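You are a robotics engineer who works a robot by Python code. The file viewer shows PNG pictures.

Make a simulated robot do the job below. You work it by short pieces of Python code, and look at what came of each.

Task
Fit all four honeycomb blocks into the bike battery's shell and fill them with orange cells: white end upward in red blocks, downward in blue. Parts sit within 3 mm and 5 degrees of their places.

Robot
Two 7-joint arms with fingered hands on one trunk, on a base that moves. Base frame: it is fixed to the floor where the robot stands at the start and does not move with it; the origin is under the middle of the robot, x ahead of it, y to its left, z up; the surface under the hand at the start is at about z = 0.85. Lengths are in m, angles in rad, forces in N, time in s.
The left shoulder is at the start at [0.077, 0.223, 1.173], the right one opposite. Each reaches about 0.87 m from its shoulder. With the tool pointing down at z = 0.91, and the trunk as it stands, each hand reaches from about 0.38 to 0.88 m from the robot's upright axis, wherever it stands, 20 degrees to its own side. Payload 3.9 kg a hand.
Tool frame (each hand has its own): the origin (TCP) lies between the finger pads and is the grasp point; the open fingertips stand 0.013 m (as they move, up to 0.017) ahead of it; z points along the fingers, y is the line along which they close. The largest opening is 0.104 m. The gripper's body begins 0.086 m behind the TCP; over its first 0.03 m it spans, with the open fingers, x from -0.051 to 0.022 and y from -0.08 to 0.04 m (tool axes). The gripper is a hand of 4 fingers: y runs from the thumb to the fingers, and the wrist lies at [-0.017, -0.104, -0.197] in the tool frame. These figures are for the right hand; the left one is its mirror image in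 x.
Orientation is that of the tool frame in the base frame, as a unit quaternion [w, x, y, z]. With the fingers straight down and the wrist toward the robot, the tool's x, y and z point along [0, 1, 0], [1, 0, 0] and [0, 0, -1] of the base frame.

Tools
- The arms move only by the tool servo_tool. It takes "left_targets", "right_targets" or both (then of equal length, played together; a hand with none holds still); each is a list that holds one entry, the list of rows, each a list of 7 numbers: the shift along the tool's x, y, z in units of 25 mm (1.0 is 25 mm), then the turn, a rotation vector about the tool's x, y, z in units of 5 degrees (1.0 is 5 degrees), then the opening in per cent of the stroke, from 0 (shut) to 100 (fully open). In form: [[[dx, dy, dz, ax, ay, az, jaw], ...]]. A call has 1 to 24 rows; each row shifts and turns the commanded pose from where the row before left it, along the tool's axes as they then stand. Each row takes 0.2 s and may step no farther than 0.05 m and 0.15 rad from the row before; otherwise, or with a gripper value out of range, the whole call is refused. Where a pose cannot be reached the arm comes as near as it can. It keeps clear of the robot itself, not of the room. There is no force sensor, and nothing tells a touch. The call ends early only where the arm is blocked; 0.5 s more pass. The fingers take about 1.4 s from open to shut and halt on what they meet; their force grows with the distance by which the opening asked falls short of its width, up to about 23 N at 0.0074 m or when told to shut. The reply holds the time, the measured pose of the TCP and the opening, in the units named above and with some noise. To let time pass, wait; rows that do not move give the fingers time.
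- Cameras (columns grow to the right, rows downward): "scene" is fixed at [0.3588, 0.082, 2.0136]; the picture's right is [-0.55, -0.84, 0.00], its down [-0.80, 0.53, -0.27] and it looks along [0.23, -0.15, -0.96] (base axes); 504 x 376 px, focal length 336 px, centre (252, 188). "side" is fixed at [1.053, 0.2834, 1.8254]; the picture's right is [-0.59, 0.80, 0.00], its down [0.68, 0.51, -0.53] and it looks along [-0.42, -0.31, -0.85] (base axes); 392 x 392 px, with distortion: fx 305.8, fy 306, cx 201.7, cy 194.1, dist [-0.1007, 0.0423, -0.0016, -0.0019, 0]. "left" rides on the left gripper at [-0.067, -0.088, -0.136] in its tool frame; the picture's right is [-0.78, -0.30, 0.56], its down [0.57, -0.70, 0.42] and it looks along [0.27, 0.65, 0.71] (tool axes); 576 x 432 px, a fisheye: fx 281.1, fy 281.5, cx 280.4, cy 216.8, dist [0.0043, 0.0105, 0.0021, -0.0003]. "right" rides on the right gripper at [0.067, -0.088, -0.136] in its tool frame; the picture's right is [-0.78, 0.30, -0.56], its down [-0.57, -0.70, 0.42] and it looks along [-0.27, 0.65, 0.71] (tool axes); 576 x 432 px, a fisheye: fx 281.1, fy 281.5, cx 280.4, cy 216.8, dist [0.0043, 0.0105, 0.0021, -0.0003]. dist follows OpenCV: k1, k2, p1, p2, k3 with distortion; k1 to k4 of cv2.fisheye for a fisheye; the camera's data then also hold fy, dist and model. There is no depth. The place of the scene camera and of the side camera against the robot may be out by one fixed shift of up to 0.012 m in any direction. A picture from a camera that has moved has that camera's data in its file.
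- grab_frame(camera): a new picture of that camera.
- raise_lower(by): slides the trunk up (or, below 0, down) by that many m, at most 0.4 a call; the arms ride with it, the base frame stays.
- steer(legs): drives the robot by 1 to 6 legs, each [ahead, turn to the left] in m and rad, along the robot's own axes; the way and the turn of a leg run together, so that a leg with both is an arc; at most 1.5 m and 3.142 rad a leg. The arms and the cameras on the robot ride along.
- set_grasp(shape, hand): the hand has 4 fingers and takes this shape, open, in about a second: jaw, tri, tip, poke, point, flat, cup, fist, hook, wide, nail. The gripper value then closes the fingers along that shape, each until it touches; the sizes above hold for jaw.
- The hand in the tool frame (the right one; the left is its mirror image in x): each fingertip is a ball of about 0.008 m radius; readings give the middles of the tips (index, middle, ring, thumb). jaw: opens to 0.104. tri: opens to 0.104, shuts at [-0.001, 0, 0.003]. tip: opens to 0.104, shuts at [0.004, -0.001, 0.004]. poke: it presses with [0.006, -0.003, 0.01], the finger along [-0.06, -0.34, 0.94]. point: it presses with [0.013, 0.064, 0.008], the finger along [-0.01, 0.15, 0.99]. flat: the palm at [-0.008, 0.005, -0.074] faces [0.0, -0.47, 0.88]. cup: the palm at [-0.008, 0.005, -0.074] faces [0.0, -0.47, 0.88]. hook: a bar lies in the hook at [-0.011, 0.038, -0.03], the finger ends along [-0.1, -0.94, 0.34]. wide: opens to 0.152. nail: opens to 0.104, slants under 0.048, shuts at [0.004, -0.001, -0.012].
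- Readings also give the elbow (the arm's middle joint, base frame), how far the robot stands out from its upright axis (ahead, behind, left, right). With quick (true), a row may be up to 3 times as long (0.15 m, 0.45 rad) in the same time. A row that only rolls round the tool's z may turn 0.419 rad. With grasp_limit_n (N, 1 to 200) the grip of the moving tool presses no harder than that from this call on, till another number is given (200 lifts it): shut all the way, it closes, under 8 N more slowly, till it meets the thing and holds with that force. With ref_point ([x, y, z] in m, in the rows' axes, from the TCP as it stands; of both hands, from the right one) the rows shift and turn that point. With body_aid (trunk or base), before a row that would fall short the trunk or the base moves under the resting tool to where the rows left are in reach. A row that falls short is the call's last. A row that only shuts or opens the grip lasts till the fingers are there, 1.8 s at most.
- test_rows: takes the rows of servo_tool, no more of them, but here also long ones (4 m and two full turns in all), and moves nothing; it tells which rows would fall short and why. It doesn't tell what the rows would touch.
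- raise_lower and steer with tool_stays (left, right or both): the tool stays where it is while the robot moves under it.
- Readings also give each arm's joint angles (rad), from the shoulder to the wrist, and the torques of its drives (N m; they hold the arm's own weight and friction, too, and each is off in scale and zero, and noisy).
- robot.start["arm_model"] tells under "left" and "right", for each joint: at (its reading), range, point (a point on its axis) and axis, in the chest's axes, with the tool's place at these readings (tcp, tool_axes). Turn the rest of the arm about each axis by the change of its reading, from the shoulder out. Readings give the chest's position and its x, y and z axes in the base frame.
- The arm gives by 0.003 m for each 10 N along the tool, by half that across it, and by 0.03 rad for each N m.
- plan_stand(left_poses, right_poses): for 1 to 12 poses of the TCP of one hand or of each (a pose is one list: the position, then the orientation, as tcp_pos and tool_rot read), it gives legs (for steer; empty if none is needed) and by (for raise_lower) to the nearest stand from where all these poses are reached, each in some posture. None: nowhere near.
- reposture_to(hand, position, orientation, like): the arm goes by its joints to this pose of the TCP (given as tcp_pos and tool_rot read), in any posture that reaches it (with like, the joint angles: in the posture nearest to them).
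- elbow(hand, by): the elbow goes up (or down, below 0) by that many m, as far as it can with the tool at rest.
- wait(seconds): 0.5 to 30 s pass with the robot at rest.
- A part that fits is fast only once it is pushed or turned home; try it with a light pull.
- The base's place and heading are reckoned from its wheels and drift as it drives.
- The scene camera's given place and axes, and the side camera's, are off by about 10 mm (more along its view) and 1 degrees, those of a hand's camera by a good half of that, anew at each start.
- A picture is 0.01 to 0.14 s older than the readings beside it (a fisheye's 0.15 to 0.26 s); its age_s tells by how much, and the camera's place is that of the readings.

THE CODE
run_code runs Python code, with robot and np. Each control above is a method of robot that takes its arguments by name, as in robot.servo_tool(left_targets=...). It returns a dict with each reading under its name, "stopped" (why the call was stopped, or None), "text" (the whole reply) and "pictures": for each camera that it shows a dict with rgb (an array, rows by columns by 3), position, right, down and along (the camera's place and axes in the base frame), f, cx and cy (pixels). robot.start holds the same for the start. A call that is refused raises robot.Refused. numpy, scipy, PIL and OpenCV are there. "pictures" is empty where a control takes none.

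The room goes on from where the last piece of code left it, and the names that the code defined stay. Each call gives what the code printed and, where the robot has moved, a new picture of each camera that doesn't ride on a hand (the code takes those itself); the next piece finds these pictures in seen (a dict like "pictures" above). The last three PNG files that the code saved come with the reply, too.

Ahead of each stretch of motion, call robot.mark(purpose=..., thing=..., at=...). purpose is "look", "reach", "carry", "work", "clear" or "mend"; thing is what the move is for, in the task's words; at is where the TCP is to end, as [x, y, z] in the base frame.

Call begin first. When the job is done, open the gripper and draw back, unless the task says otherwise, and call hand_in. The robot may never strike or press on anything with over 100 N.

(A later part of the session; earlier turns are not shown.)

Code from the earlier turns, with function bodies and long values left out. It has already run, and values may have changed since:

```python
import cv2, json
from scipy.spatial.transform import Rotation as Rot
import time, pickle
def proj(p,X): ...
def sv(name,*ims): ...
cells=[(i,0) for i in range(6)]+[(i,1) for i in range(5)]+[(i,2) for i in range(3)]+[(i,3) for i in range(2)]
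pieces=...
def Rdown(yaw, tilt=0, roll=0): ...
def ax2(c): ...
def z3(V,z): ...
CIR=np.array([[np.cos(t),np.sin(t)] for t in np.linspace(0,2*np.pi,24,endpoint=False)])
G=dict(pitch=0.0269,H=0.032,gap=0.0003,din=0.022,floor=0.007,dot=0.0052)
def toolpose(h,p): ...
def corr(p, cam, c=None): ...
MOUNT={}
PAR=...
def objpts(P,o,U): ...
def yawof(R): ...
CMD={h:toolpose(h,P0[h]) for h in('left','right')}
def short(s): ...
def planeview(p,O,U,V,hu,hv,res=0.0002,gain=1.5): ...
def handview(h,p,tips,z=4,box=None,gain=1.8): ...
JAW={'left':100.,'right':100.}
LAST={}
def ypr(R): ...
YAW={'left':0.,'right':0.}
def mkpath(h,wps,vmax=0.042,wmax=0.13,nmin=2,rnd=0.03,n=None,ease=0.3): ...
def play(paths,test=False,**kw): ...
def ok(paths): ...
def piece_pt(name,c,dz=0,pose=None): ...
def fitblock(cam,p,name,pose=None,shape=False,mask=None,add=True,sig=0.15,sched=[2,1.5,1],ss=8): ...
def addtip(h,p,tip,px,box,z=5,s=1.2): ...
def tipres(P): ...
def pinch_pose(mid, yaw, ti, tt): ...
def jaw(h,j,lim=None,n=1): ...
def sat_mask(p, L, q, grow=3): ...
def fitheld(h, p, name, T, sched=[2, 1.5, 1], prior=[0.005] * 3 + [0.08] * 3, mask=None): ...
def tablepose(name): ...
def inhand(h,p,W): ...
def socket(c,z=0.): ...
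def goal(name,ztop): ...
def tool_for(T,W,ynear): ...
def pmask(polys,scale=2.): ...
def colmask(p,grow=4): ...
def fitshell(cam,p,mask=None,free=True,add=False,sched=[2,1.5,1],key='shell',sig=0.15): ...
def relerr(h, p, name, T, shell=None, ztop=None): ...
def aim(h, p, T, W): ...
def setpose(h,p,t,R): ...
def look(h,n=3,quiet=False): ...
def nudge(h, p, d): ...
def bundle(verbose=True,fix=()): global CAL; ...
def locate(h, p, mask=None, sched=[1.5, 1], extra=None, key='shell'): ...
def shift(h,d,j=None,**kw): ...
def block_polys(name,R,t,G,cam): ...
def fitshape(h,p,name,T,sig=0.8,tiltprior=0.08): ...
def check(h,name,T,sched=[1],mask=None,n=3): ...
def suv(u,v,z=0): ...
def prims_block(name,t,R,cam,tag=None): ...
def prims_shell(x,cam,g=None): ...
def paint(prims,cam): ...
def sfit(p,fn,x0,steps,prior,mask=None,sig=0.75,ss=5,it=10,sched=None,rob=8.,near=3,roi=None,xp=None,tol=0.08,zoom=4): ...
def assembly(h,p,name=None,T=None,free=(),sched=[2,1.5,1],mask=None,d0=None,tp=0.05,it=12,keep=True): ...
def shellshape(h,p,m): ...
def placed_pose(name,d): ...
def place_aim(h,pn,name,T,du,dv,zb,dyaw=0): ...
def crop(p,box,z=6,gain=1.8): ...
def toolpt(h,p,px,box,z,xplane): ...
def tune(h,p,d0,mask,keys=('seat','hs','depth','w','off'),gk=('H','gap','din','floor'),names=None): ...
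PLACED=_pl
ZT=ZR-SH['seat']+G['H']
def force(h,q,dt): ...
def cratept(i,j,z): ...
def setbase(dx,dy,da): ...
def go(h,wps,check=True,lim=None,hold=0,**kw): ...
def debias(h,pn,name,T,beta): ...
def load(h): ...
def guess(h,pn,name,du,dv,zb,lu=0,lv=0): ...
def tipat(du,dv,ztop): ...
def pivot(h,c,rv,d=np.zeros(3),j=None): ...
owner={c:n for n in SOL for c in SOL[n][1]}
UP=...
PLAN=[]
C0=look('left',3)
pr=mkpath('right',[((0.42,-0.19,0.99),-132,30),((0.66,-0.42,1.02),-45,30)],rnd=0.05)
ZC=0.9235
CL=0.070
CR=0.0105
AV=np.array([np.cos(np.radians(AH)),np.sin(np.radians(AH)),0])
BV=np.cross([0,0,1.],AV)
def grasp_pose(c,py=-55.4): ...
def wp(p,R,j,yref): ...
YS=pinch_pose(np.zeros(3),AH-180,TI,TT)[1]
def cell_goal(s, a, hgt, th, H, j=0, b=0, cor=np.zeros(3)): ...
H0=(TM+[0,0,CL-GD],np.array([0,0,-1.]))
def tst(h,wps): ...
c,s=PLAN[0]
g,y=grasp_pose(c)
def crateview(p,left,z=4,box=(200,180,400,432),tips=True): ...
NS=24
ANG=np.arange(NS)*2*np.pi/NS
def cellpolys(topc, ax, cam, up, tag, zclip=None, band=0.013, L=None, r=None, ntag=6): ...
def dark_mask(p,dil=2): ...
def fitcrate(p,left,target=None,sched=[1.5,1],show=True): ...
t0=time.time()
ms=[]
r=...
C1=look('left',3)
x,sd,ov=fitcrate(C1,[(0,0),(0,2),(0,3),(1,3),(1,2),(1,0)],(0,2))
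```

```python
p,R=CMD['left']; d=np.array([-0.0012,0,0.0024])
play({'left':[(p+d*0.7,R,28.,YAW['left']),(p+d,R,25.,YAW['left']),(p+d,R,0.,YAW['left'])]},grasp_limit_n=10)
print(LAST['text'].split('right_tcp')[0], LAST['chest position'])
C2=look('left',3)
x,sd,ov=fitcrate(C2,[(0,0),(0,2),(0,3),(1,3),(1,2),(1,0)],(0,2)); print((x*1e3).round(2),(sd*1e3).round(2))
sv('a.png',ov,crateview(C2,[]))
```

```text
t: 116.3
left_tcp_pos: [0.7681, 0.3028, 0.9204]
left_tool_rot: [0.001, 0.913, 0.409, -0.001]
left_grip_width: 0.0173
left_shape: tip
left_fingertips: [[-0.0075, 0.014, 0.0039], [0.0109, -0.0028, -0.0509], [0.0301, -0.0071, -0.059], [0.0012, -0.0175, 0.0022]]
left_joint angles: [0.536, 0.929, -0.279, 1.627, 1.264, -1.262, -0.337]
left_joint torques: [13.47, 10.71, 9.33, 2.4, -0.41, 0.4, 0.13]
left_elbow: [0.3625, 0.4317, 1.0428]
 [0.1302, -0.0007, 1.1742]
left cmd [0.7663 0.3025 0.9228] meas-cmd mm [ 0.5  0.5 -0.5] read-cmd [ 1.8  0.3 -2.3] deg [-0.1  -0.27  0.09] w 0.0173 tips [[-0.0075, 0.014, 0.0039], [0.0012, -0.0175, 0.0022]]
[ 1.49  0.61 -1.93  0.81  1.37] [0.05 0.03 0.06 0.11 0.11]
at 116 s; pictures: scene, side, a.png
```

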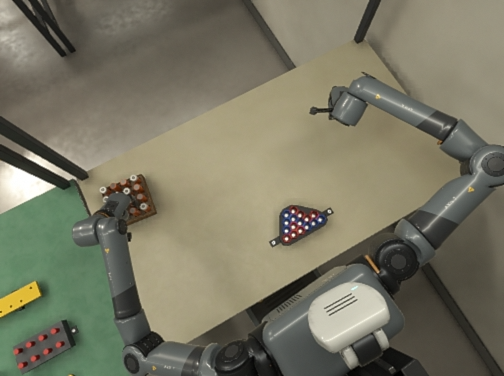

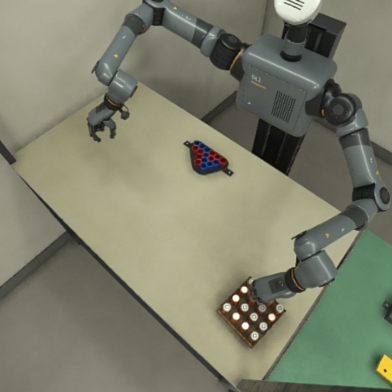

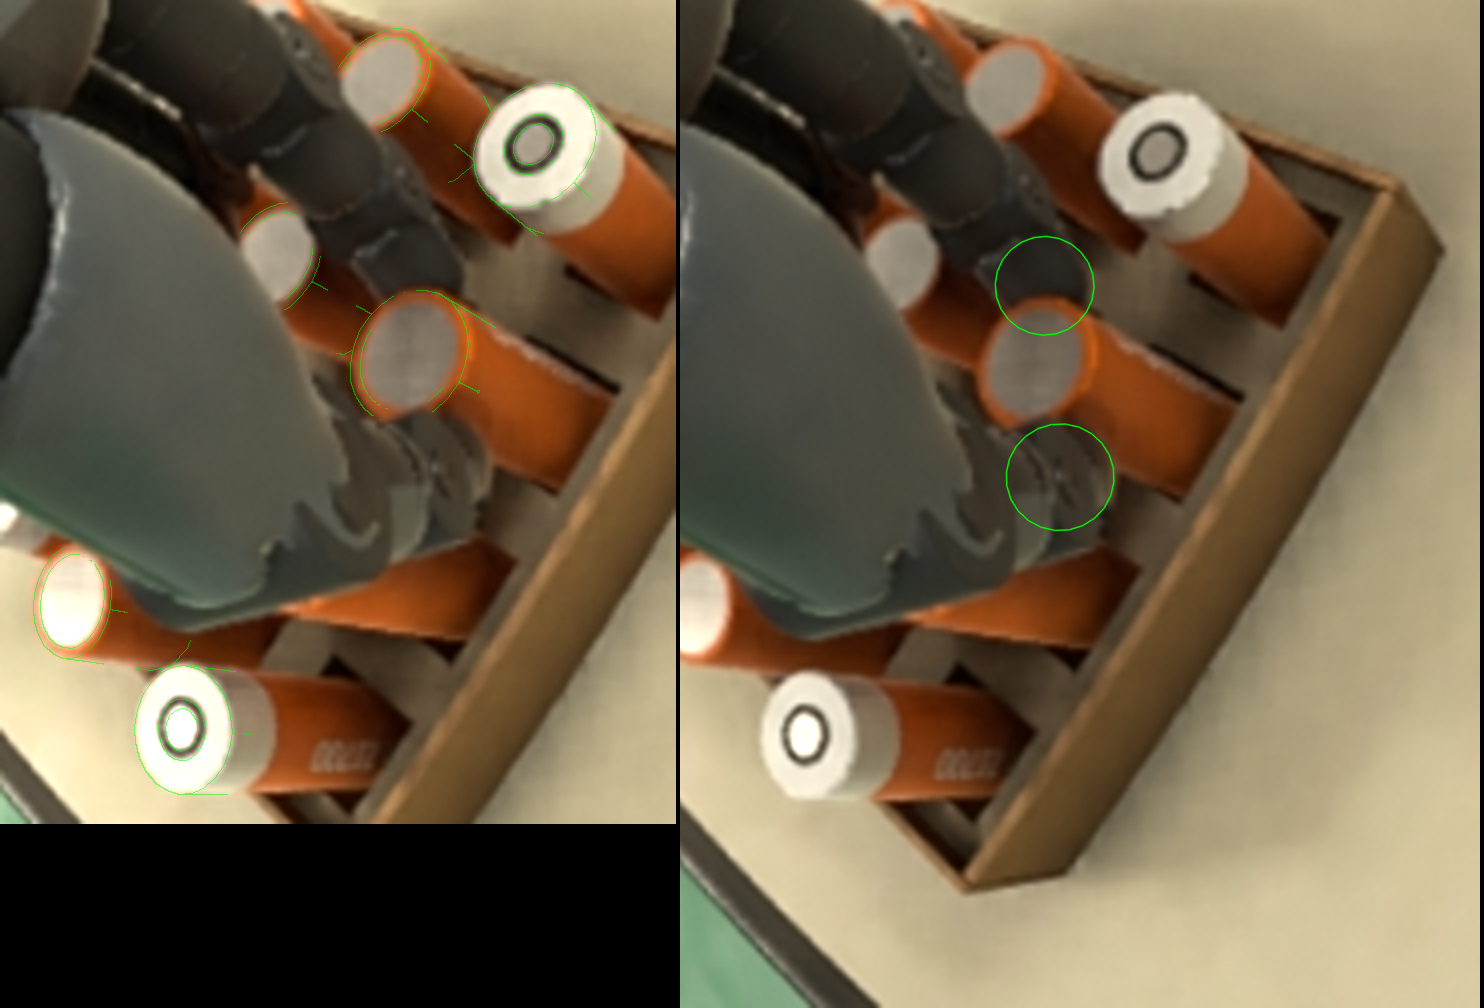

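```python
def flow(h,wps,vs,rnds,acc=0.016,wmax=0.13):
    """one flowing path through wps=(pos,yaw,jaw[,rest]); vs: top speed (m per row) of each leg; rnds: rounding of each corner"""
    p0,R0=CMD[h]; e0=Rot.from_matrix(Rdown(YAW[h]).T@R0).as_rotvec()
    K=np.array([np.r_[p0,YAW[h],JAW[h],e0,0]]+[np.r_[w[0],w[1],w[2],(w[3] if len(w)>3 else np.zeros(3)),i+1] for i,w in enumerate(wps)]); D=[K[0]]
    for i in range(1,len(K)-1):
        la=np.linalg.norm(K[i,:3]-K[i-1,:3])+1e-9; lb=np.linalg.norm(K[i+1,:3]-K[i,:3])+1e-9; ra,rb=rnds[i-1] if np.ndim(rnds[i-1]) else (rnds[i-1],)*2
        a=K[i]+(K[i-1]-K[i])*min(0.49,ra/la); b=K[i]+(K[i+1]-K[i])*min(0.49,rb/lb)
        for s in np.linspace(0,1,21): D.append((1-s)**2*a+2*s*(1-s)*K[i]+s*s*b)
    D.append(K[-1]); D=np.array(D); d=np.diff(D,axis=0)
    ln=np.maximum(np.linalg.norm(d[:,:3],axis=1),(np.abs(np.radians(d[:,3]))+np.linalg.norm(d[:,5:8],axis=1))*0.047/wmax)+1e-7; c=np.r_[0,np.cumsum(ln)]
    s=np.linspace(0,c[-1],1500); ds=s[1]; leg=np.clip(np.interp(s,c,D[:,8]).astype(int),0,len(vs)-1); v=np.array(vs,float)[leg]; v[0]=v[-1]=0
    for i in range(1,len(v)): v[i]=min(v[i],np.sqrt(v[i-1]**2+2*acc*ds))
    for i in range(len(v)-2,-1,-1): v[i]=min(v[i],np.sqrt(v[i+1]**2+2*acc*ds))
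    t=np.r_[0,np.cumsum(2*ds/(v[1:]+v[:-1]))]; N=int(np.ceil(t[-1])); ss=np.interp(np.arange(1,N+1)*t[-1]/N,t,s)
    Q=np.array([np.interp(ss,c,D[:,k]) for k in range(8)]).T
    return [(q[:3],Rdown(q[3])@Rot.from_rotvec(q[5:]).as_matrix(),float(np.clip(q[4],0,100)),q[3]) for q in Q]
def carry_path(s,H,hover,cor=np.zeros(3),lift=0.097):
    p=CMD['left'][0]; y=YAW['left']
    return flow('left',[(p+[0,0,lift],y,0),cell_goal(s,50,58,hover[2],H,cor=cor),cell_goal(s,*hover,H,cor=cor)],[0.032,0.047,0.026],[(0.022,0.035),(0.05,0.03)])
TM=np.array([-0.0032,-0.0017,0.003]); H0=(TM+[0,0,CL-0.0057],np.array([0,0,-1.]))
pth=carry_path(s:=PLAN[0][1],H0,(1,14,13)); print(len(pth)); print(np.array([q[0] for q in pth]).round(3).tolist())
ok({'left':pth})
robot.mark(purpose='carry',thing='orange cell, white end down, to a blue block',at=cell_goal(s,0,-10,0,H0)[0].tolist())
play({'left':pth+[pth[-1]]*min(2,24-len(pth))})
C3=look('left',4); print(LAST['text'].split('right_tcp')[0])
sv('a.png',crop(C3,(200,180,440,432),4,1.4))
```

```text
21
[[0.766, 0.303, 0.93], [0.766, 0.303, 0.952], [0.766, 0.303, 0.982], [0.763, 0.298, 1.011], [0.745, 0.272, 1.019], [0.719, 0.237, 1.018], [0.694, 0.2, 1.017], [0.668, 0.164, 1.016], [0.642, 0.127, 1.015], [0.616, 0.091, 1.014], [0.59, 0.054, 1.014], [0.564, 0.017, 1.013], [0.538, -0.019, 1.012], [0.512, -0.056, 1.011], [0.486, -0.092, 1.01], [0.462, -0.126, 1.009], [0.445, -0.149, 1.006], [0.432, -0.169, 0.998], [0.42, -0.185, 0.983], [0.411, -0.198, 0.969], [0.408, -0.202, 0.964]]
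left cmd [ 0.4083 -0.2024  0.9642] meas-cmd mm [1.2 0.4 1.5] read-cmd [ 1.  -0.2  2.4] deg [-0.16 -0.14 -0.22] w 0.016 tips [[-0.0075, 0.014, 0.0039], [-0.0005, -0.0174, 0.0028]]
t: 121.3
left_tcp_pos: [0.4093, -0.2026, 0.9666]
left_tool_rot: [0.104, 0.977, -0.179, -0.048]
left_grip_width: 0.016
left_shape: tip
left_fingertips: [[-0.0075, 0.014, 0.0039], [0.0102, -0.0024, -0.0583], [0.0305, -0.0041, -0.0652], [-0.0005, -0.0174, 0.0028]]
left_joint angles: [0.831, 0.284, -0.991, 2.149, 1.255, -1.229, -0.201]
left_joint torques: [9.8, -3.53, 7.73, 2.54, -0.39, 0.61, 0.08]
left_elbow: [0.4407, 0.2463, 0.9965]
at 121 s; pictures: scene, side, a.png
```

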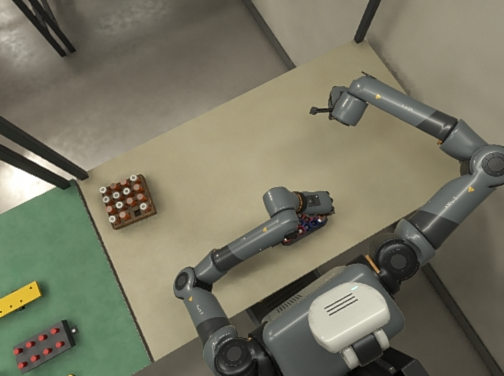

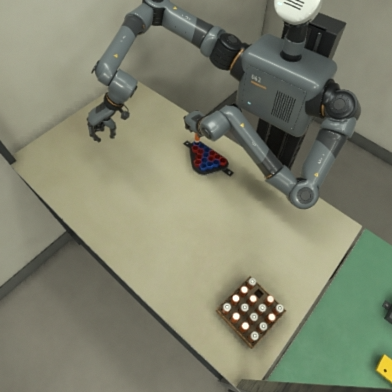

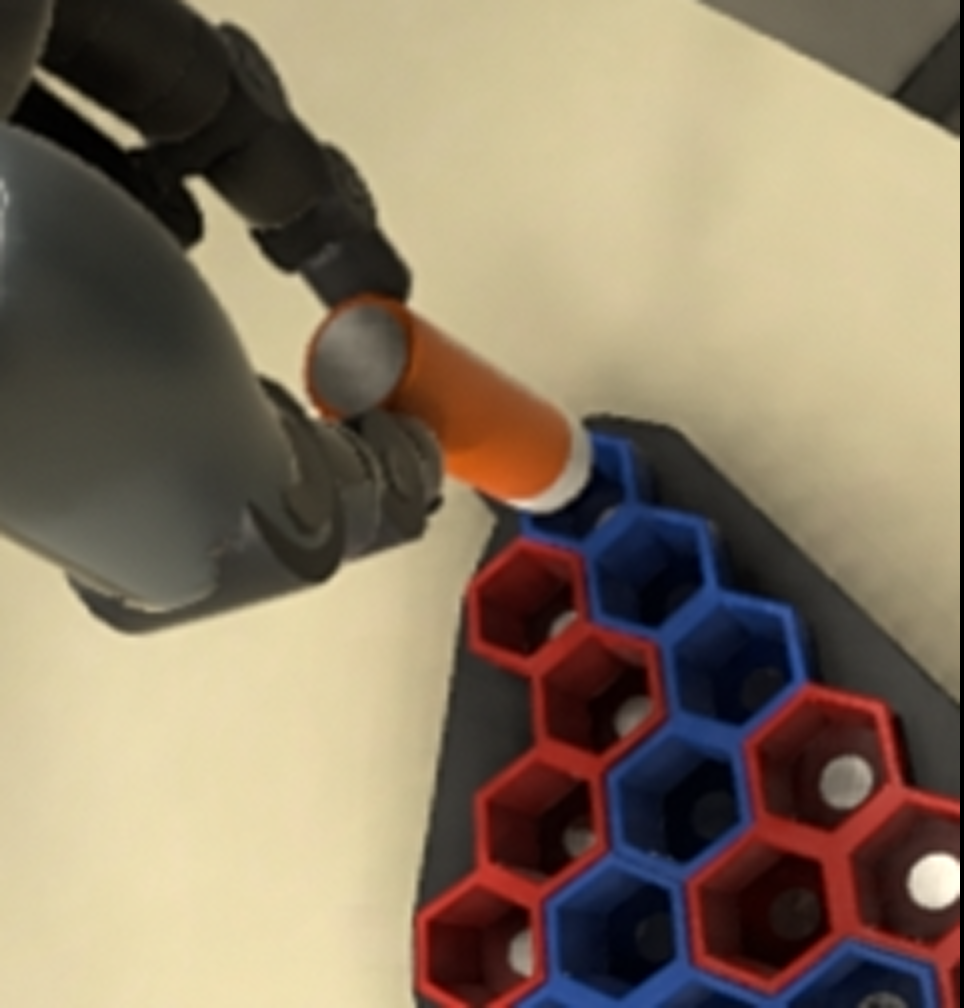

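```python
def zp(P_): return (np.array(P_)/4+[200,180])*2
HC=pmask([zp([(-800,-720),(0,-720),(240,0),(295,85),(335,135),(390,200),(422,280),(410,308),(385,292),(345,292),(318,312),(300,350),(300,385),(318,415),(345,422),(390,400),(446,425),(456,500),(430,556),(330,596),(130,652),(-800,1008)])])
INS={}   # socket -> [top offset x,y, dz], up
def placed_polys(cam,skip=None):
    L=[]
    for s_ in sorted(INS,key=lambda k:-np.linalg.norm((socket(k)-cam)[:2])):
        d,up_=INS[s_] if s_!=skip else (None,None)
        if d is None: L.append(None); continue
        L+=placed_one(s_,d,up_,cam)
    return L
ZF=ZT-G['H']+G['floor']
def placed_one(s_,d,up_,cam):
    t=socket(s_,ZF+CL)+d[:3]; b=socket(s_,ZT-0.012)+(np.r_[d[3:5],0] if len(d)>3 else 0); ax=(t-b)/np.linalg.norm(t-b)
    return cellpolys(t,ax,cam,up_,'p%d%d'%s_,zclip=ZT,ntag=3,band=BAND)
BAND=0.012
def basepolys(cam):
    return paint([prims_shell(PAR['shell'],cam)]+[prims_block(n_,*placed_pose(n_,d),cam) for n_,d in PLACED.items()],cam)
def fitcam(p,mask,extra=None,d0=None,sched=[2,1.5,1],it=9):
    def fn(x):
        q=corr(nudge('left',p,x),'left'); cam=q['position']; return q,basepolys(cam)+placed_polys(cam)
    x,cov,rms,ov=sfit(p,fn,np.zeros(6) if d0 is None else d0,[2.5e-4]*3+[0.002]*3,[0.002]*3+[0.003]*3,mask=mask,sched=sched,xp=np.zeros(6),it=it,ss=4)
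    pn=nudge('left',p,x); pn['d']=x; return pn,np.sqrt(np.diag(cov)),rms,ov
def heldmask(p,H,grow=0.004):
    t,R=p['tool']; q=corr(p,'left'); b=t+R@H[0]; ax=R@H[1]; e1=np.cross(ax,[1,0,0.]); e1/=np.linalg.norm(e1); e2=np.cross(ax,e1)
    P_=np.vstack([b+ax*l+(CR+grow)*(CIR[:,:1]*e1+CIR[:,1:]*e2) for l in (-grow,CL/2,CL+grow)])
    m=np.ones((432,576),np.uint8); cv2.fillConvexPoly(m,cv2.convexHull(np.round(proj(q,P_)).astype(np.int32)),0); return m.astype(np.float32)
def fitheldcell(pn,H,up,zclip=None,sched=[2,1.5,1],freeL=False,pri=(0.002,0.002,0.002,0.004,0.004),it=10):
    t,R=pn['tool']; q=corr(pn,'left'); cam=q['position']; B=basepolys(cam)+placed_polys(cam); top0=H[0]+H[1]*CL
    def un(x):
        tp=top0+x[:3]; ax=tp-(H[0]+np.r_[x[3:5],x[2]]); ax/=np.linalg.norm(ax); return tp,ax
    def fn(x):
        tp,ax=un(x); kw=dict(L=CL+x[5],r=CR+x[6],band=BAND+x[7]) if freeL else dict(band=BAND)
        return q,B+cellpolys(t+R@tp,R@ax,cam,up,'h',zclip=zclip,**kw)
    m=HC*(1-heldmask(pn,H,0.005)); ys,xs=np.nonzero(m); roi=[xs.min()-4,ys.min()-4,xs.max()+5,ys.max()+5]; n=8 if freeL else 5
    x,cov,rms,ov=sfit(pn,fn,np.zeros(n),[2.5e-4]*n,list(pri)+[0.002,0.0005,0.002][:n-5],mask=m,sched=sched,roi=roi,it=it,zoom=8)
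    tp,ax=un(x); return (tp-ax*CL,ax),x,np.sqrt(np.diag(cov)),ov
def where(pn,H,s):
    t,R=pn['tool']; b=t+R@H[0]-socket(s,ZT); ax=R@H[1]
    return np.array([b@AV*1e3,b@BV*1e3,b[2]*1e3,np.degrees(np.arcsin(ax@AV)),np.degrees(np.arcsin(ax@BV))])
t0=time.time()
C3n,sd,rms,ov=fitcam(C3,HC*heldmask(C3,H0)); print((C3n['d'][:3]*1e3).round(2),np.degrees(C3n['d'][3:]).round(2),(sd[:3]*1e3).round(2),rms,time.time()-t0)
H1,x,sd,ov2=fitheldcell(C3n,H0,0); print((x*1e3).round(2),(sd*1e3).round(2),where(C3n,H1,s).round(2),'top vs tips',((H1[0]+H1[1]*CL-C3['tips'][[0,3]].mean(0))*1e3).round(1),time.time()-t0)
H2,x,sd,ov3=fitheldcell(C3n,H1,0,freeL=True,sched=None); print((x*1e3).round(2),(sd*1e3).round(2),where(C3n,H2,s).round(2))
sv('a.png',ov,ov2,ov3)
```

```text
[-0.44  0.04  2.44] [ 0.03 -0.24  0.2 ] [0.05 0.04 0.05] 4.0162535 1.651352882385254
[-1.63  0.08 -1.53 -1.31 -1.38] [0.11 0.15 0.22 0.09 0.09] [ 2.57  1.22 17.51 11.62  0.19] top vs tips [-0.8  0.1 -7.6] 2.017972230911255
[-0.17  0.04 -0.09 -0.13 -0.12 -0.29 -0.14 -0.98] [0.12 0.16 0.25 0.1  0.14 0.38 0.05 0.23] [ 2.68  1.38 17.58 11.48  0.19]
at 121 s; pictures: none, as the robot has not moved
```

```python
print(ov.shape,ov2.shape,ov3.shape)
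sv('b.png',ov2,ov3); sv('c.png',ov)
```

```text
(632, 824, 3) (560, 696, 3) (592, 712, 3)
at 121 s; pictures: b.png, c.png
```

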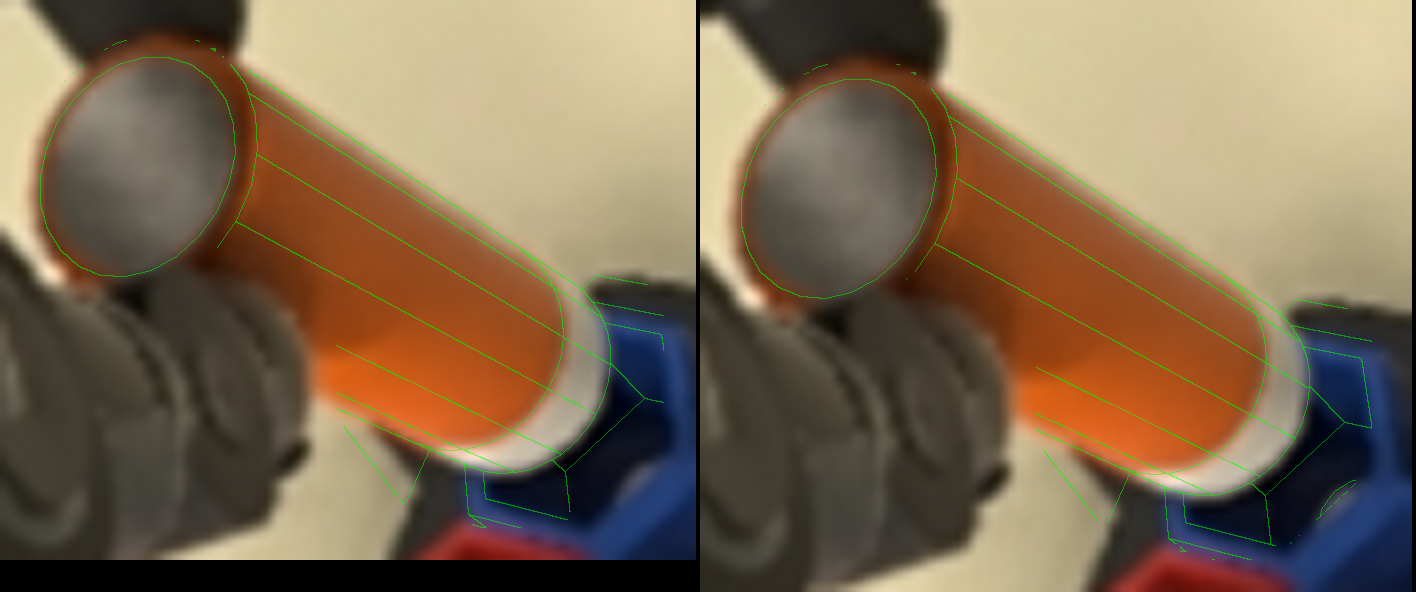

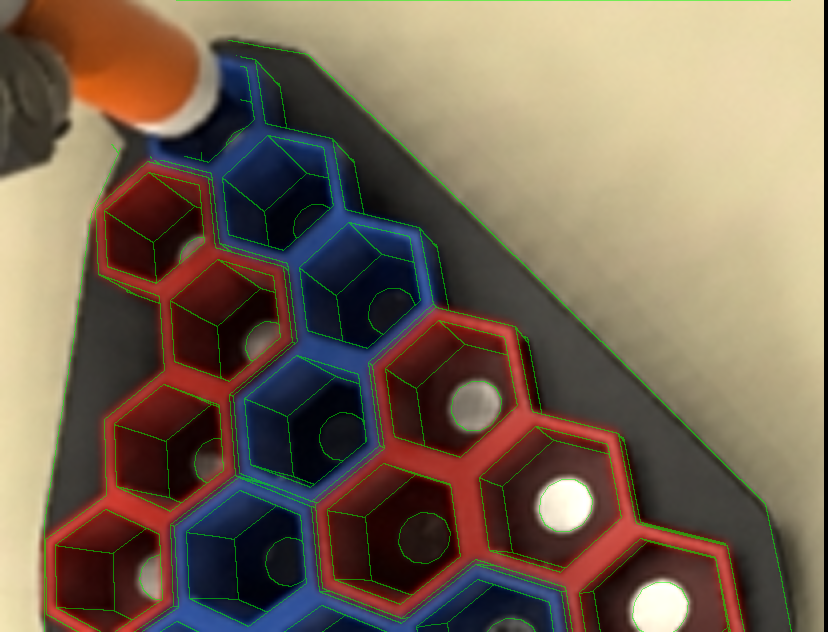

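```python
CS=dict(L=0.070,r=0.0105,band=0.011,rd=0.0087,r1=0.005,r2=0.0034)
def cellpolys(topc,ax,cam,up,tag,zclip=None,ntag=6,band=None,S=None):
    S=S or CS; L,r,band=S['L'],S['r'],S['band']
    e1=cam-topc; e1=e1-ax*(e1@ax); D=np.linalg.norm(e1); e1/=D; e2=np.cross(ax,e1); am=np.arccos(r/D)
    ring=lambda a,rr=r:rr*(np.cos(a)[:,None]*e1+np.sin(a)[:,None]*e2)
    out=[]; edges=np.linspace(-am,am,ntag+1); segs=[(0,band,'w'),(band,L,'o')] if up else [(0,L-band,'o'),(L-band,L,'w')]
    for s0,s1,n in segs:
        for k in range(ntag):
            a=np.linspace(edges[k],edges[k+1],1+18//ntag); P_=topc+ring(a); lo=np.full(len(a),s1); hi=np.full(len(a),s0)
            if zclip is not None: m=(P_[:,2]-zclip)/ax[2]; lo=np.minimum(lo,m); hi=np.minimum(hi,m)
            if (lo-hi).max()>1e-5: out.append((np.vstack([P_-hi[:,None]*ax,(P_-lo[:,None]*ax)[::-1]]),tag+n+str(k)))
    out.append((topc+ring(ANG,r*1.005),tag+'top'))
    if up: out+=[(topc+ring(ANG,S['r1']),tag+'ring'),(topc+ring(ANG,S['r2']),tag+'but')]
    else: out+=[(topc+ring(ANG,S['rd']),tag+'disc')]
    return out
def calcrate(p,left):
    ks=['r','rd','r1','r2','band']
    def fn(x):
        q=corr(nudge('left',p,np.r_[x[:3],0,0,0]),'left'); cam=q['position']; L=[]; S_=dict(CS,**{k:CS[k]+x[3+i] for i,k in enumerate(ks)})
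        for n,c in sorted(enumerate(left),key=lambda c:-np.linalg.norm((cratept(*c[1],0)-cam)[:2])):
            t=cratept(*c,ZC)+np.r_[x[8+2*n:10+2*n],0]; L+=cellpolys(t,np.array([0,0,1.]),cam,UP[c],'c%d%d'%c,zclip=ZC-0.028,ntag=3,S=S_)
        return q,L
    q=corr(p,'left'); keep=np.zeros((432,576),np.uint8)
    for c in left: cv2.fillConvexPoly(keep,cv2.convexHull(np.round(proj(q,np.vstack([cratept(*c,z)+z3(CIR*0.0135,0) for z in (ZC,ZC-0.014)]))).astype(np.int32)),1)
    n=8+2*len(left)
    x,cov,rms,ov=sfit(p,fn,np.zeros(n),[2e-4]*n,[0.003]*3+[0.001]*4+[0.003]+[0.0003]*(n-8),mask=dark_mask(p)*keep,sched=[1.5,1],it=10,ss=5,zoom=5)
    print((x*1e3).round(2)); return ov
o1=calcrate(C1,[(0,0),(0,2),(0,3),(1,3),(1,2),(1,0)])
o2=calcrate(C0,[(0,0),(0,1),(0,2),(0,3),(1,3),(1,1),(1,0),(2,0),(2,3),(3,0)])
def calheld(pn,H,up,ztop):
    t,R=pn['tool']; q=corr(pn,'left'); cam=q['position']; B=basepolys(cam)+placed_polys(cam); top0=H[0]+H[1]*CL; ks=['L','r','band','rd']
    v=top0-MOUNT['left'][0]; k=(ztop-top0[2])/v[2]; b0=H[0]+(H[0]-MOUNT['left'][0])*k*0.66; top0=top0+v*k
    def un(x):
        tp=top0+np.r_[x[:2],0]; ax=tp-(b0+np.r_[x[2:4],0]); return tp,ax/np.linalg.norm(ax)
    def fn(x):
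        tp,ax=un(x); return q,B+cellpolys(t+R@tp,R@ax,cam,up,'h',S=dict(CS,**{k:CS[k]+x[4+i] for i,k in enumerate(ks)}))
    m=HC*(1-heldmask(pn,H,0.005)); ys,xs=np.nonzero(m); roi=[xs.min()-4,ys.min()-4,xs.max()+5,ys.max()+5]
    x,cov,rms,ov=sfit(pn,fn,np.zeros(8),[2e-4]*8,[0.003]*4+[0.002,0.001,0.002,0.001],mask=m,sched=[1],roi=roi,it=10,zoom=8)
    tp,ax=un(x); Hn=(tp-ax*(CS['L']+x[4]),ax); print(ztop,(x[4:]*1e3).round(2),round(float(rms),2),where(pn,Hn,s).round(2),'top vs tips',((tp-pn['tips'][[0,3]].mean(0))*1e3).round(1)); return ov
for zt in (-0.0043,-0.0026,-0.001): o3=calheld(C3n,H1,0,zt)
sv('a.png',o1,o2)
```

```text
[ 1.15  0.23 -2.28 -0.07  0.12 -0.07  0.15  0.36  0.07  0.05 -0.16 -0.19 -0.37 -0.19  0.05  0.13  0.07 -0.26  0.31  0.46]
[ 0.51  0.1  -0.87  0.06 -0.09 -0.07  0.04  0.44  0.26  0.16  0.07  0.06 -0.06 -0.02 -0.3   0.07 -0.29 -0.07 -0.02 -0.28  0.28  0.62  0.19 -0.13 -0.27 -0.18
  0.12 -0.23]
-0.0043 [-0.25 -0.13 -0.14  0.06] 3.62 [ 2.71  1.34 17.81 11.44  0.12] top vs tips [-0.9  0.2 -7.6]
-0.0026 [ 0.73 -0.02 -0.05 -0.01] 3.61 [ 1.28  0.31 15.39 11.52  0.27] top vs tips [-0.3  1.2 -5.9]
-0.001 [ 1.42 -0.01  0.14  0.05] 3.59 [ 0.16 -0.39 13.3  11.38  0.21] top vs tips [ 0.3  2.2 -4.4]
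at 121 s; pictures: a.png
```

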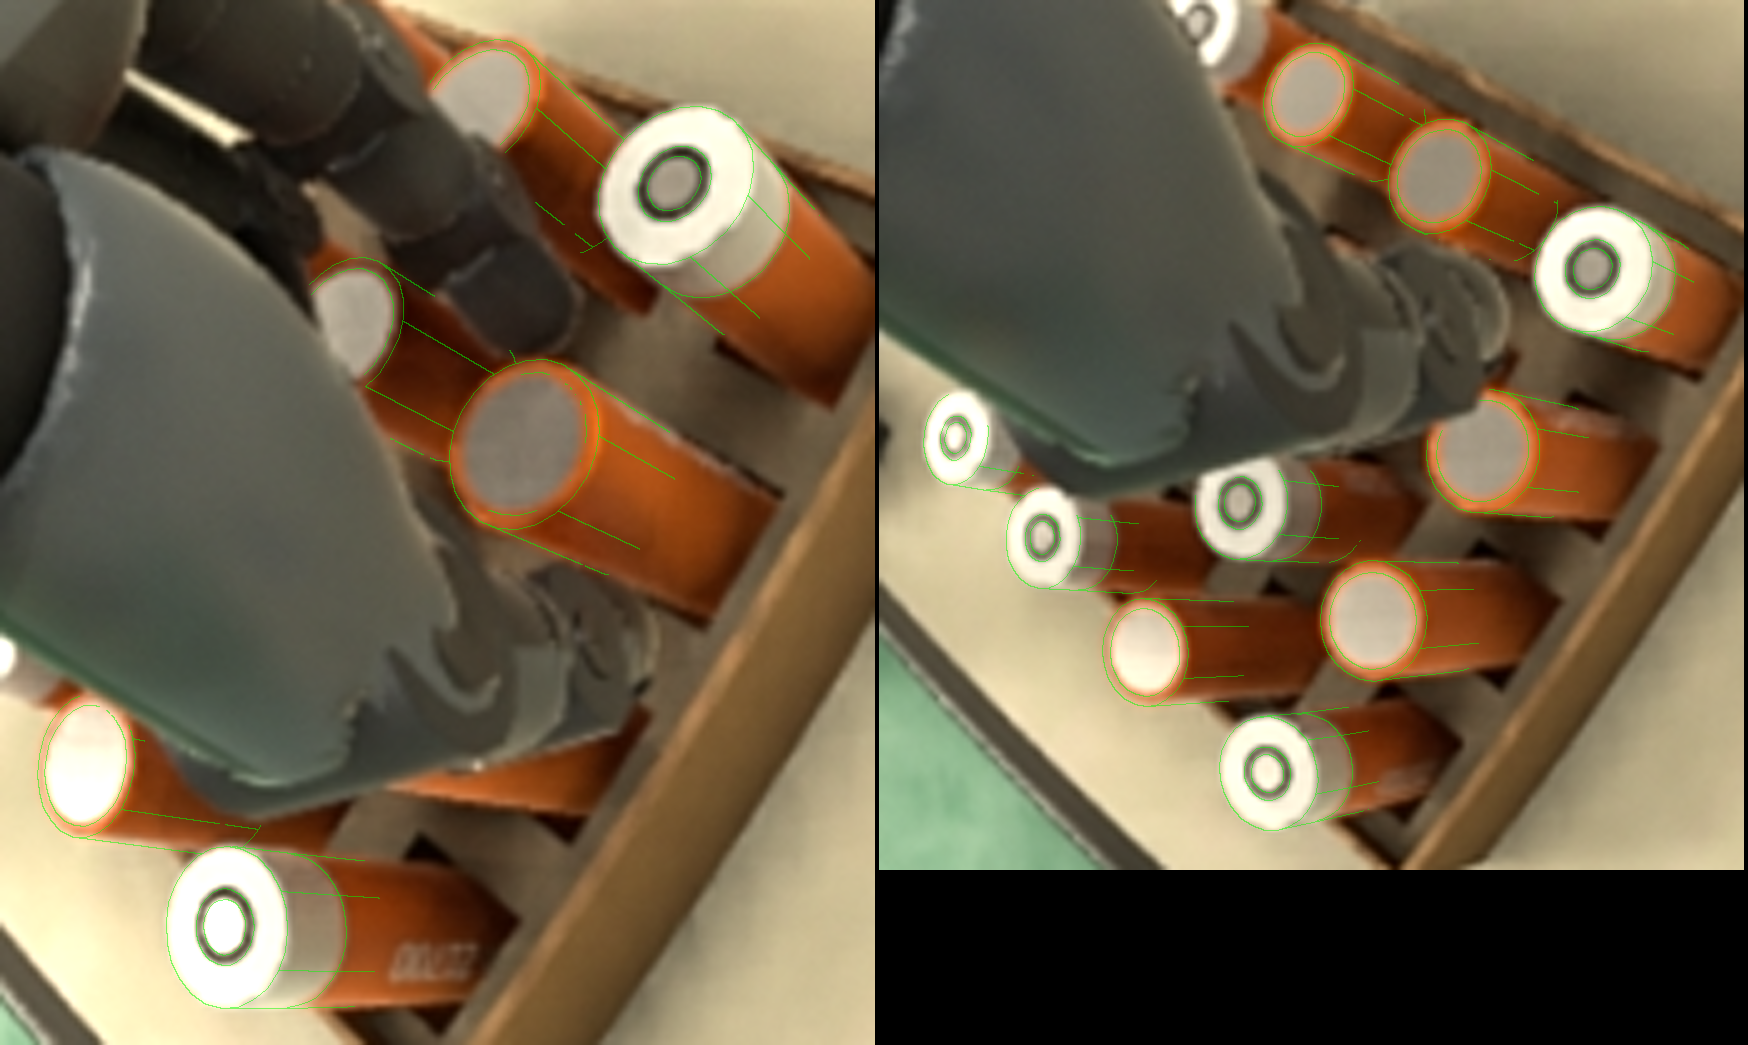

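```python
CS.update(L=0.070,r=0.01045,band=0.0112,rd=0.00872,r1=0.00493,r2=0.0035)
def fitheldcell(pn,H,up,zclip=None,sched=[2,1.5,1],pri=(0.002,0.002,0.0003,0.004,0.004),it=10):
    t,R=pn['tool']; q=corr(pn,'left'); cam=q['position']; B=basepolys(cam)+placed_polys(cam); top0=H[0]+H[1]*CL
    def un(x):
        tp=top0+x[:3]; ax=tp-(H[0]+np.r_[x[3:5],x[2]]); ax/=np.linalg.norm(ax); return tp,ax
    def fn(x):
        tp,ax=un(x); return q,B+cellpolys(t+R@tp,R@ax,cam,up,'h',zclip=zclip)
    m=HC*(1-heldmask(pn,H,0.005)); ys,xs=np.nonzero(m); roi=[xs.min()-4,ys.min()-4,xs.max()+15,ys.max()+15]
    x,cov,rms,ov=sfit(pn,fn,np.zeros(5),[2.5e-4]*5,list(pri),mask=m,sched=sched,roi=roi,it=it,zoom=7)
    tp,ax=un(x); return (tp-ax*CL,ax),x,np.sqrt(np.diag(cov)),ov
def corof(p,pn,H): return (pn['tool'][0]+pn['tool'][1]@H[0])-(p['tool'][0]+p['tool'][1]@H[0])
def measure(s,H,up,d0=None,zclip=None,p=None,**kw):
    p=p or look('left',4)
    pn,sd,rms,ov=fitcam(p,HC*heldmask(p,H),d0=d0)
    Hn,x,sd2,ov2=fitheldcell(pn,H,up,zclip=zclip,**kw); tp=Hn[0]+Hn[1]*CL
    print('cam mm',(pn['d'][:3]*1e3).round(2),'deg',np.degrees(pn['d'][3:]).round(2),'rms',round(float(rms),1),'| held dx',(x*1e3).round(2),'top',(tp*1e3).round(1),'vs tips',((tp-p['tips'][[0,3]].mean(0))*1e3).round(1))
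    print('   a,b,h,lean a,b:',where(pn,Hn,s).round(2),'| in tool',(Hn[0]*1e3).round(1))
    return p,pn,Hn,ov,ov2
def rows_to(s,H,cor,steps,j=0):
    out=[]
    for st in steps:
        w=cell_goal(s,*st,H,j=j,cor=cor); out.append((w[0],Rdown(w[1])@Rot.from_rotvec(w[3]).as_matrix(),float(w[2]),w[1]))
    return out
Hs=(np.array([-0.0040,-0.0012,-0.0034])+[0,0,CL],np.array([0,0,-1.]))
_,C3n,H1,ov,ov2=measure(s,Hs,0,p=C3,d0=C3n['d'],pri=(0.002,0.002,0.0001,0.004,0.004))
cor=corof(C3,C3n,H1); print('cor',(cor*1e3).round(2))
pth=rows_to(s,H1,cor,[(1.0,13,12),(-0.5,7.5,13),(-1.6,3,13),(-1.8,1.2,13)]); ok({'left':pth})
play({'left':pth+[pth[-1]]}); tau0=np.array(LAST['left_joint torques'])
C4,C4n,H2,ov,ov2=measure(s,H1,0,d0=C3n['d'],pri=(0.002,0.002,0.0001,0.004,0.004))
sv('a.png',ov2,crop(C4,(270,240,400,350),7,1.4))
```

```text
cam mm [-0.66  0.5   2.47] deg [-0.12 -0.3   0.22] rms 4.0 | held dx [-0.48  0.23  0.01 -0.33 -1.51] top [-4.5 -1.  -3.4] vs tips [-0.5  0.7 -6.7]
   a,b,h,lean a,b: [ 2.12  1.   16.94 11.51  0.14] | in tool [-4.3 -2.7 66.6]
cor [0.42 0.02 2.41]
left cmd [ 0.4076 -0.2047  0.9481] meas-cmd mm [-0.3  0.6  1.9] read-cmd [-0.1 -1.1  0.7] deg [-0.1  -0.06 -0.17] w 0.016 tips [[-0.0075, 0.014, 0.0039], [-0.0005, -0.0174, 0.0028]]
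cam mm [-1.3   0.39  2.13] deg [-0.1  -0.34  0.2 ] rms 4.0 | held dx [-0.1  -0.08  0.    0.06  0.04] top [-4.6 -1.1 -3.4] vs tips [-0.6  0.6 -6.7]
   a,b,h,lean a,b: [-2.18  0.38  0.8  12.95  0.52] | in tool [-4.3 -2.7 66.6]
at 123 s; pictures: scene, side, a.png
```

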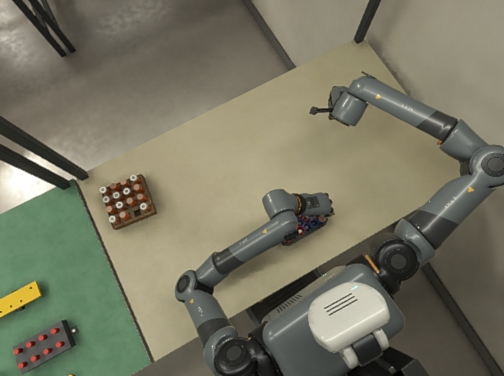

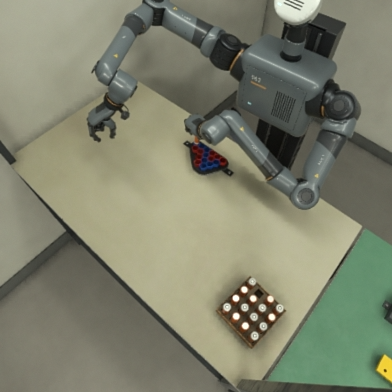

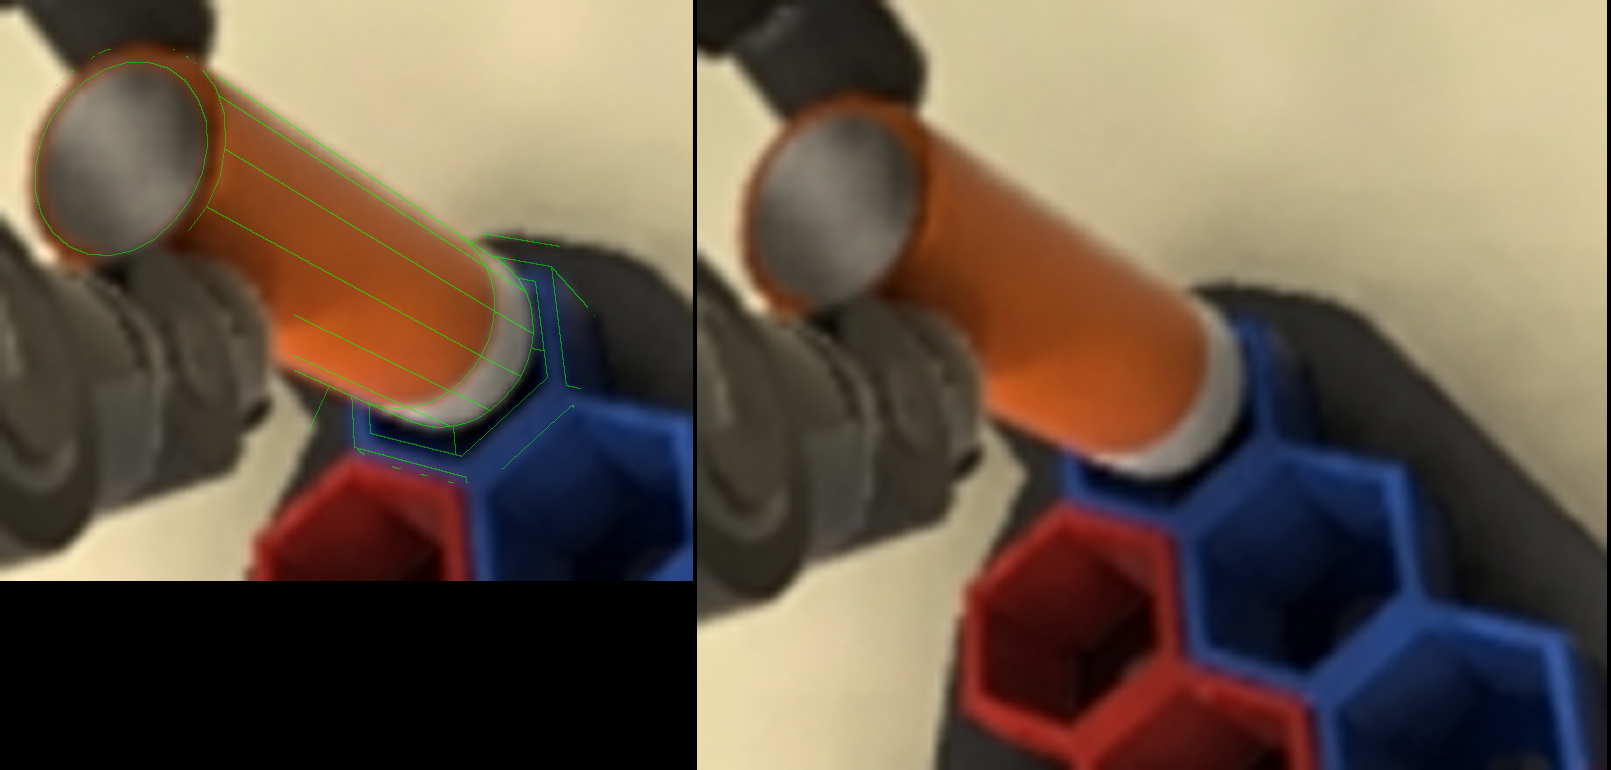

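```python
print(owner,PLACED)
SK={}
for n_,d in PLACED.items():
    t,R=placed_pose(n_,d)
    for m in ax2(pieces[n_])*G['pitch']:
        P_=t+R@np.r_[m,0]; k=min(cells,key=lambda k:np.linalg.norm((socket(k)-P_)[:2])); SK[k]=P_[:2]
def sock(s,z=0.): return np.r_[SK[s],z]
print({k:((sock(k)-socket(k))[:2]*1e3).round(2).tolist() for k in cells})
def cell_goal(s,a,hgt,th,H,j=0,b=0,cor=np.zeros(3)):
    bot,ax=H; R0=Rdown(YS); u=R0@ax; v=np.cross(u,[0,0,1.]); Rc=Rot.from_rotvec(v*np.arcsin(min(1,np.linalg.norm(v)))/max(np.linalg.norm(v),1e-9)).as_matrix()
    R=Rot.from_rotvec(BV*np.radians(th)).as_matrix()@Rc@R0
    return wp(sock(s,ZT+hgt/1000)+AV*a/1000+BV*b/1000-cor-R@bot,R,j,YS)
def where(pn,H,s):
    t,R=pn['tool']; b=t+R@H[0]-sock(s,ZT); ax=R@H[1]
    return np.array([b@AV*1e3,b@BV*1e3,b[2]*1e3,np.degrees(np.arcsin(ax@AV)),np.degrees(np.arcsin(ax@BV))])
def placed_one(s_,d,up_,cam):
    t=sock(s_,ZF+CL)+d[:3]; b=sock(s_,ZT-0.012); ax=(t-b)/np.linalg.norm(t-b)
    return cellpolys(t,ax,cam,up_,'p%d%d'%s_,zclip=ZT,ntag=3)
print(where(C4n,H2,s).round(2))
cor=corof(C4,C4n,H2); print('cor',(cor*1e3).round(2))
pth=rows_to(s,H2,cor,[(-0.4,-0.2,12.5),(1.0,-1.6,10.5),(1.0,-3.2,7.5),(0.8,-4.5,5)]); ok({'left':pth})
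play({'left':pth+[pth[-1]]}); print('load',load('left').round(1))
C5,C5n,H3,ov,ov2=measure(s,H2,0,d0=C4n['d'],zclip=ZT,pri=(0.002,0.002,0.0003,0.004,0.004))
sv('a.png',ov2,crop(C5,(270,240,400,350),7,1.4))
```

```text
{(0, 1): 'blueL', (0, 2): 'blueL', (0, 3): 'blueL', (1, 2): 'blueL', (0, 0): 'redR', (1, 0): 'redR', (2, 0): 'redR', (1, 1): 'redR', (1, 3): 'redL', (2, 2): 'redL', (3, 1): 'redL', (4, 1): 'redL', (5, 0): 'blueR', (4, 0): 'blueR', (3, 0): 'blueR', (2, 1): 'blueR'} {'redR': array([-0.00069, -0.00029,  0.00136]), 'blueL': array([-0.00076, -0.00015, -0.00178]), 'redL': array([-0.00049,  0.00003,  0.00098]), 'blueR': array([-0.0004, -0.0003,  0.    ])}
{(0, 0): [-0.28, 0.7], (1, 0): [-0.24, 0.7], (2, 0): [-0.2, 0.7], (3, 0): [-0.27, 0.42], (4, 0): [-0.27, 0.42], (5, 0): [-0.27, 0.42], (0, 1): [-0.05, 0.81], (1, 1): [-0.22, 0.73], (2, 1): [-0.27, 0.42], (3, 1): [0.07, 0.47], (4, 1): [0.1, 0.47], (0, 2): [-0.08, 0.77], (1, 2): [-0.13, 0.77], (2, 2): [0.06, 0.49], (0, 3): [-0.11, 0.73], (1, 3): [0.05, 0.52]}
[-2.38 -0.08  0.8  12.95  0.52]
cor [-0.15 -0.01  2.01]
load [-0.2 -0.4  0.1]
left cmd [ 0.4042 -0.2098  0.9442] meas-cmd mm [0.3 0.1 2.8] read-cmd [1.3 1.1 2.1] deg [-0.59  0.06 -0.07] w 0.0161 tips [[-0.0075, 0.014, 0.0039], [-0.0005, -0.0174, 0.0028]]
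cam mm [-0.58  1.04  2.87] deg [-0.2  -0.3   0.18] rms 4.1 | held dx [ 0.02  0.   -0.17 -0.45 -0.15] top [-4.6 -1.1 -3.6] vs tips [-0.6  0.6 -6.9]
   a,b,h,lean a,b: [ 1.52  0.2  -3.44  4.96 -0.02] | in tool [-4.7 -2.8 66.4]
at 124 s; pictures: scene, side, a.png
```

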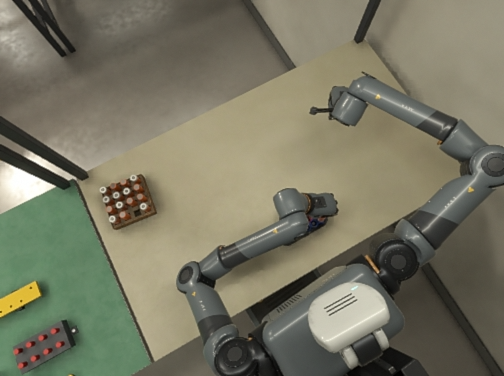

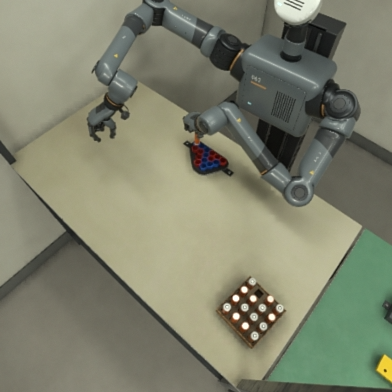

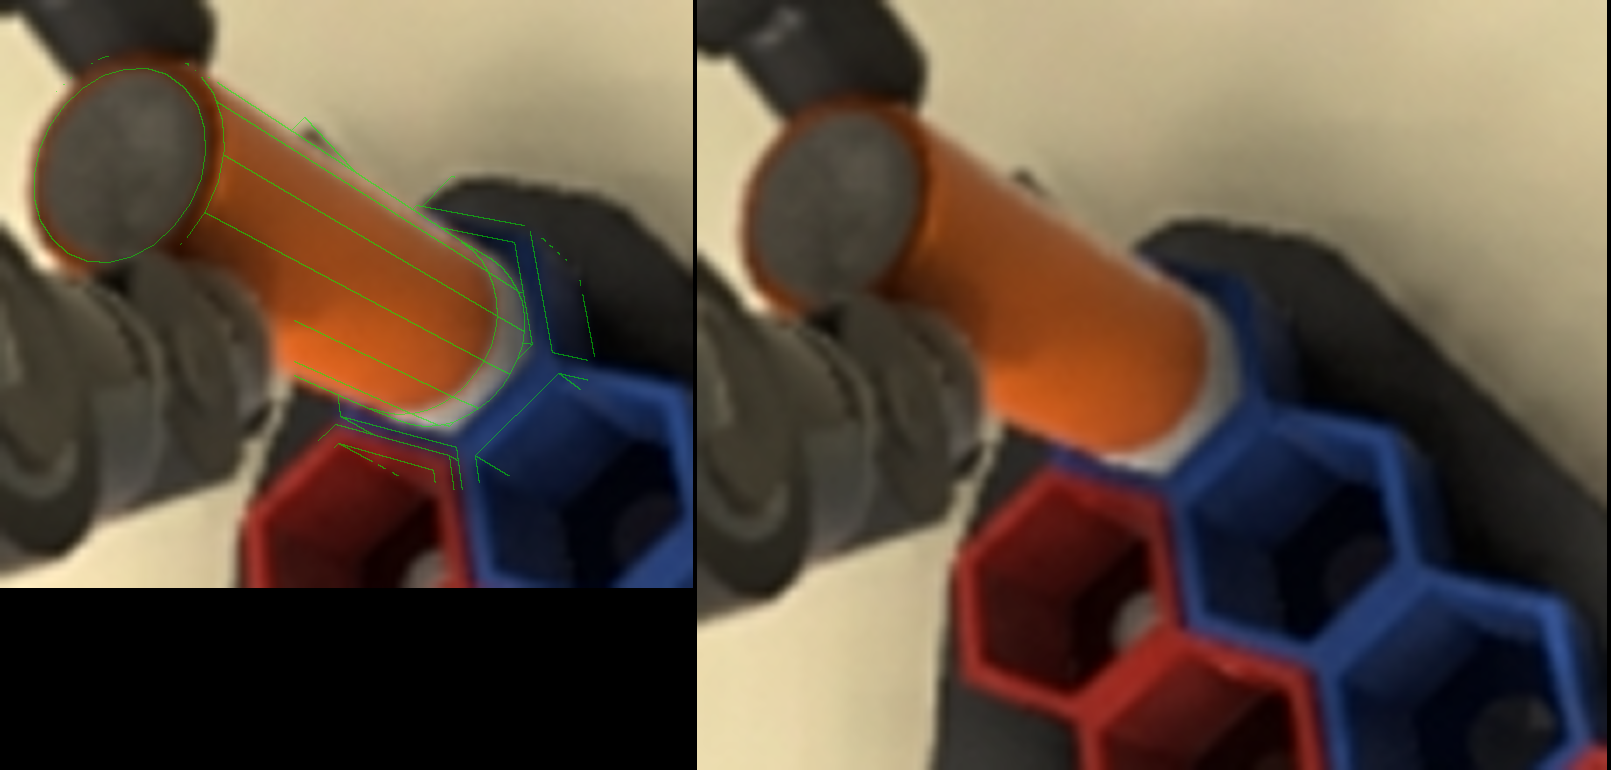

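```python
cor=corof(C5,C5n,H2); print('cor',(cor*1e3).round(2))
pth=rows_to(s,H2,cor,[(1.0,-6,2.5),(0.8,-9.5,0.5),(0.7,-14.5,0),(0.7,-18,0)]); ok({'left':pth})
play({'left':pth+[pth[-1]]}); print('load',load('left').round(1))
C6,C6n,H4,ov,ov2=measure(s,H2,0,d0=C5n['d'],zclip=ZT,pri=(0.002,0.002,0.001,0.004,0.004))
sv('a.png',ov2,crop(C6,(270,240,400,350),7,1.4))
```

```text
cor [0.45 0.38 2.91]
load [ 0.5 -1.2 -1.2]
left cmd [ 0.4003 -0.215   0.9301] meas-cmd mm [-0.7 -1.3  2.6] read-cmd [ 0.9 -2.9  2.1] deg [-0.23 -0.11 -0.1 ] w 0.015 tips [[-0.0075, 0.014, 0.0039], [-0.0005, -0.0174, 0.0028]]
cam mm [-1.61 -0.16  2.66] deg [-0.25 -0.63  0.16] rms 3.9 | held dx [0.5  0.25 0.18 0.14 0.56] top [-4.1 -0.8 -3.2] vs tips [-0.1  0.9 -6.6]
   a,b,h,lean a,b: [ -0.97  -0.93 -18.46   0.17   0.43] | in tool [-4.1 -2.1 66.8]
at 125 s; pictures: scene, side, a.png
```

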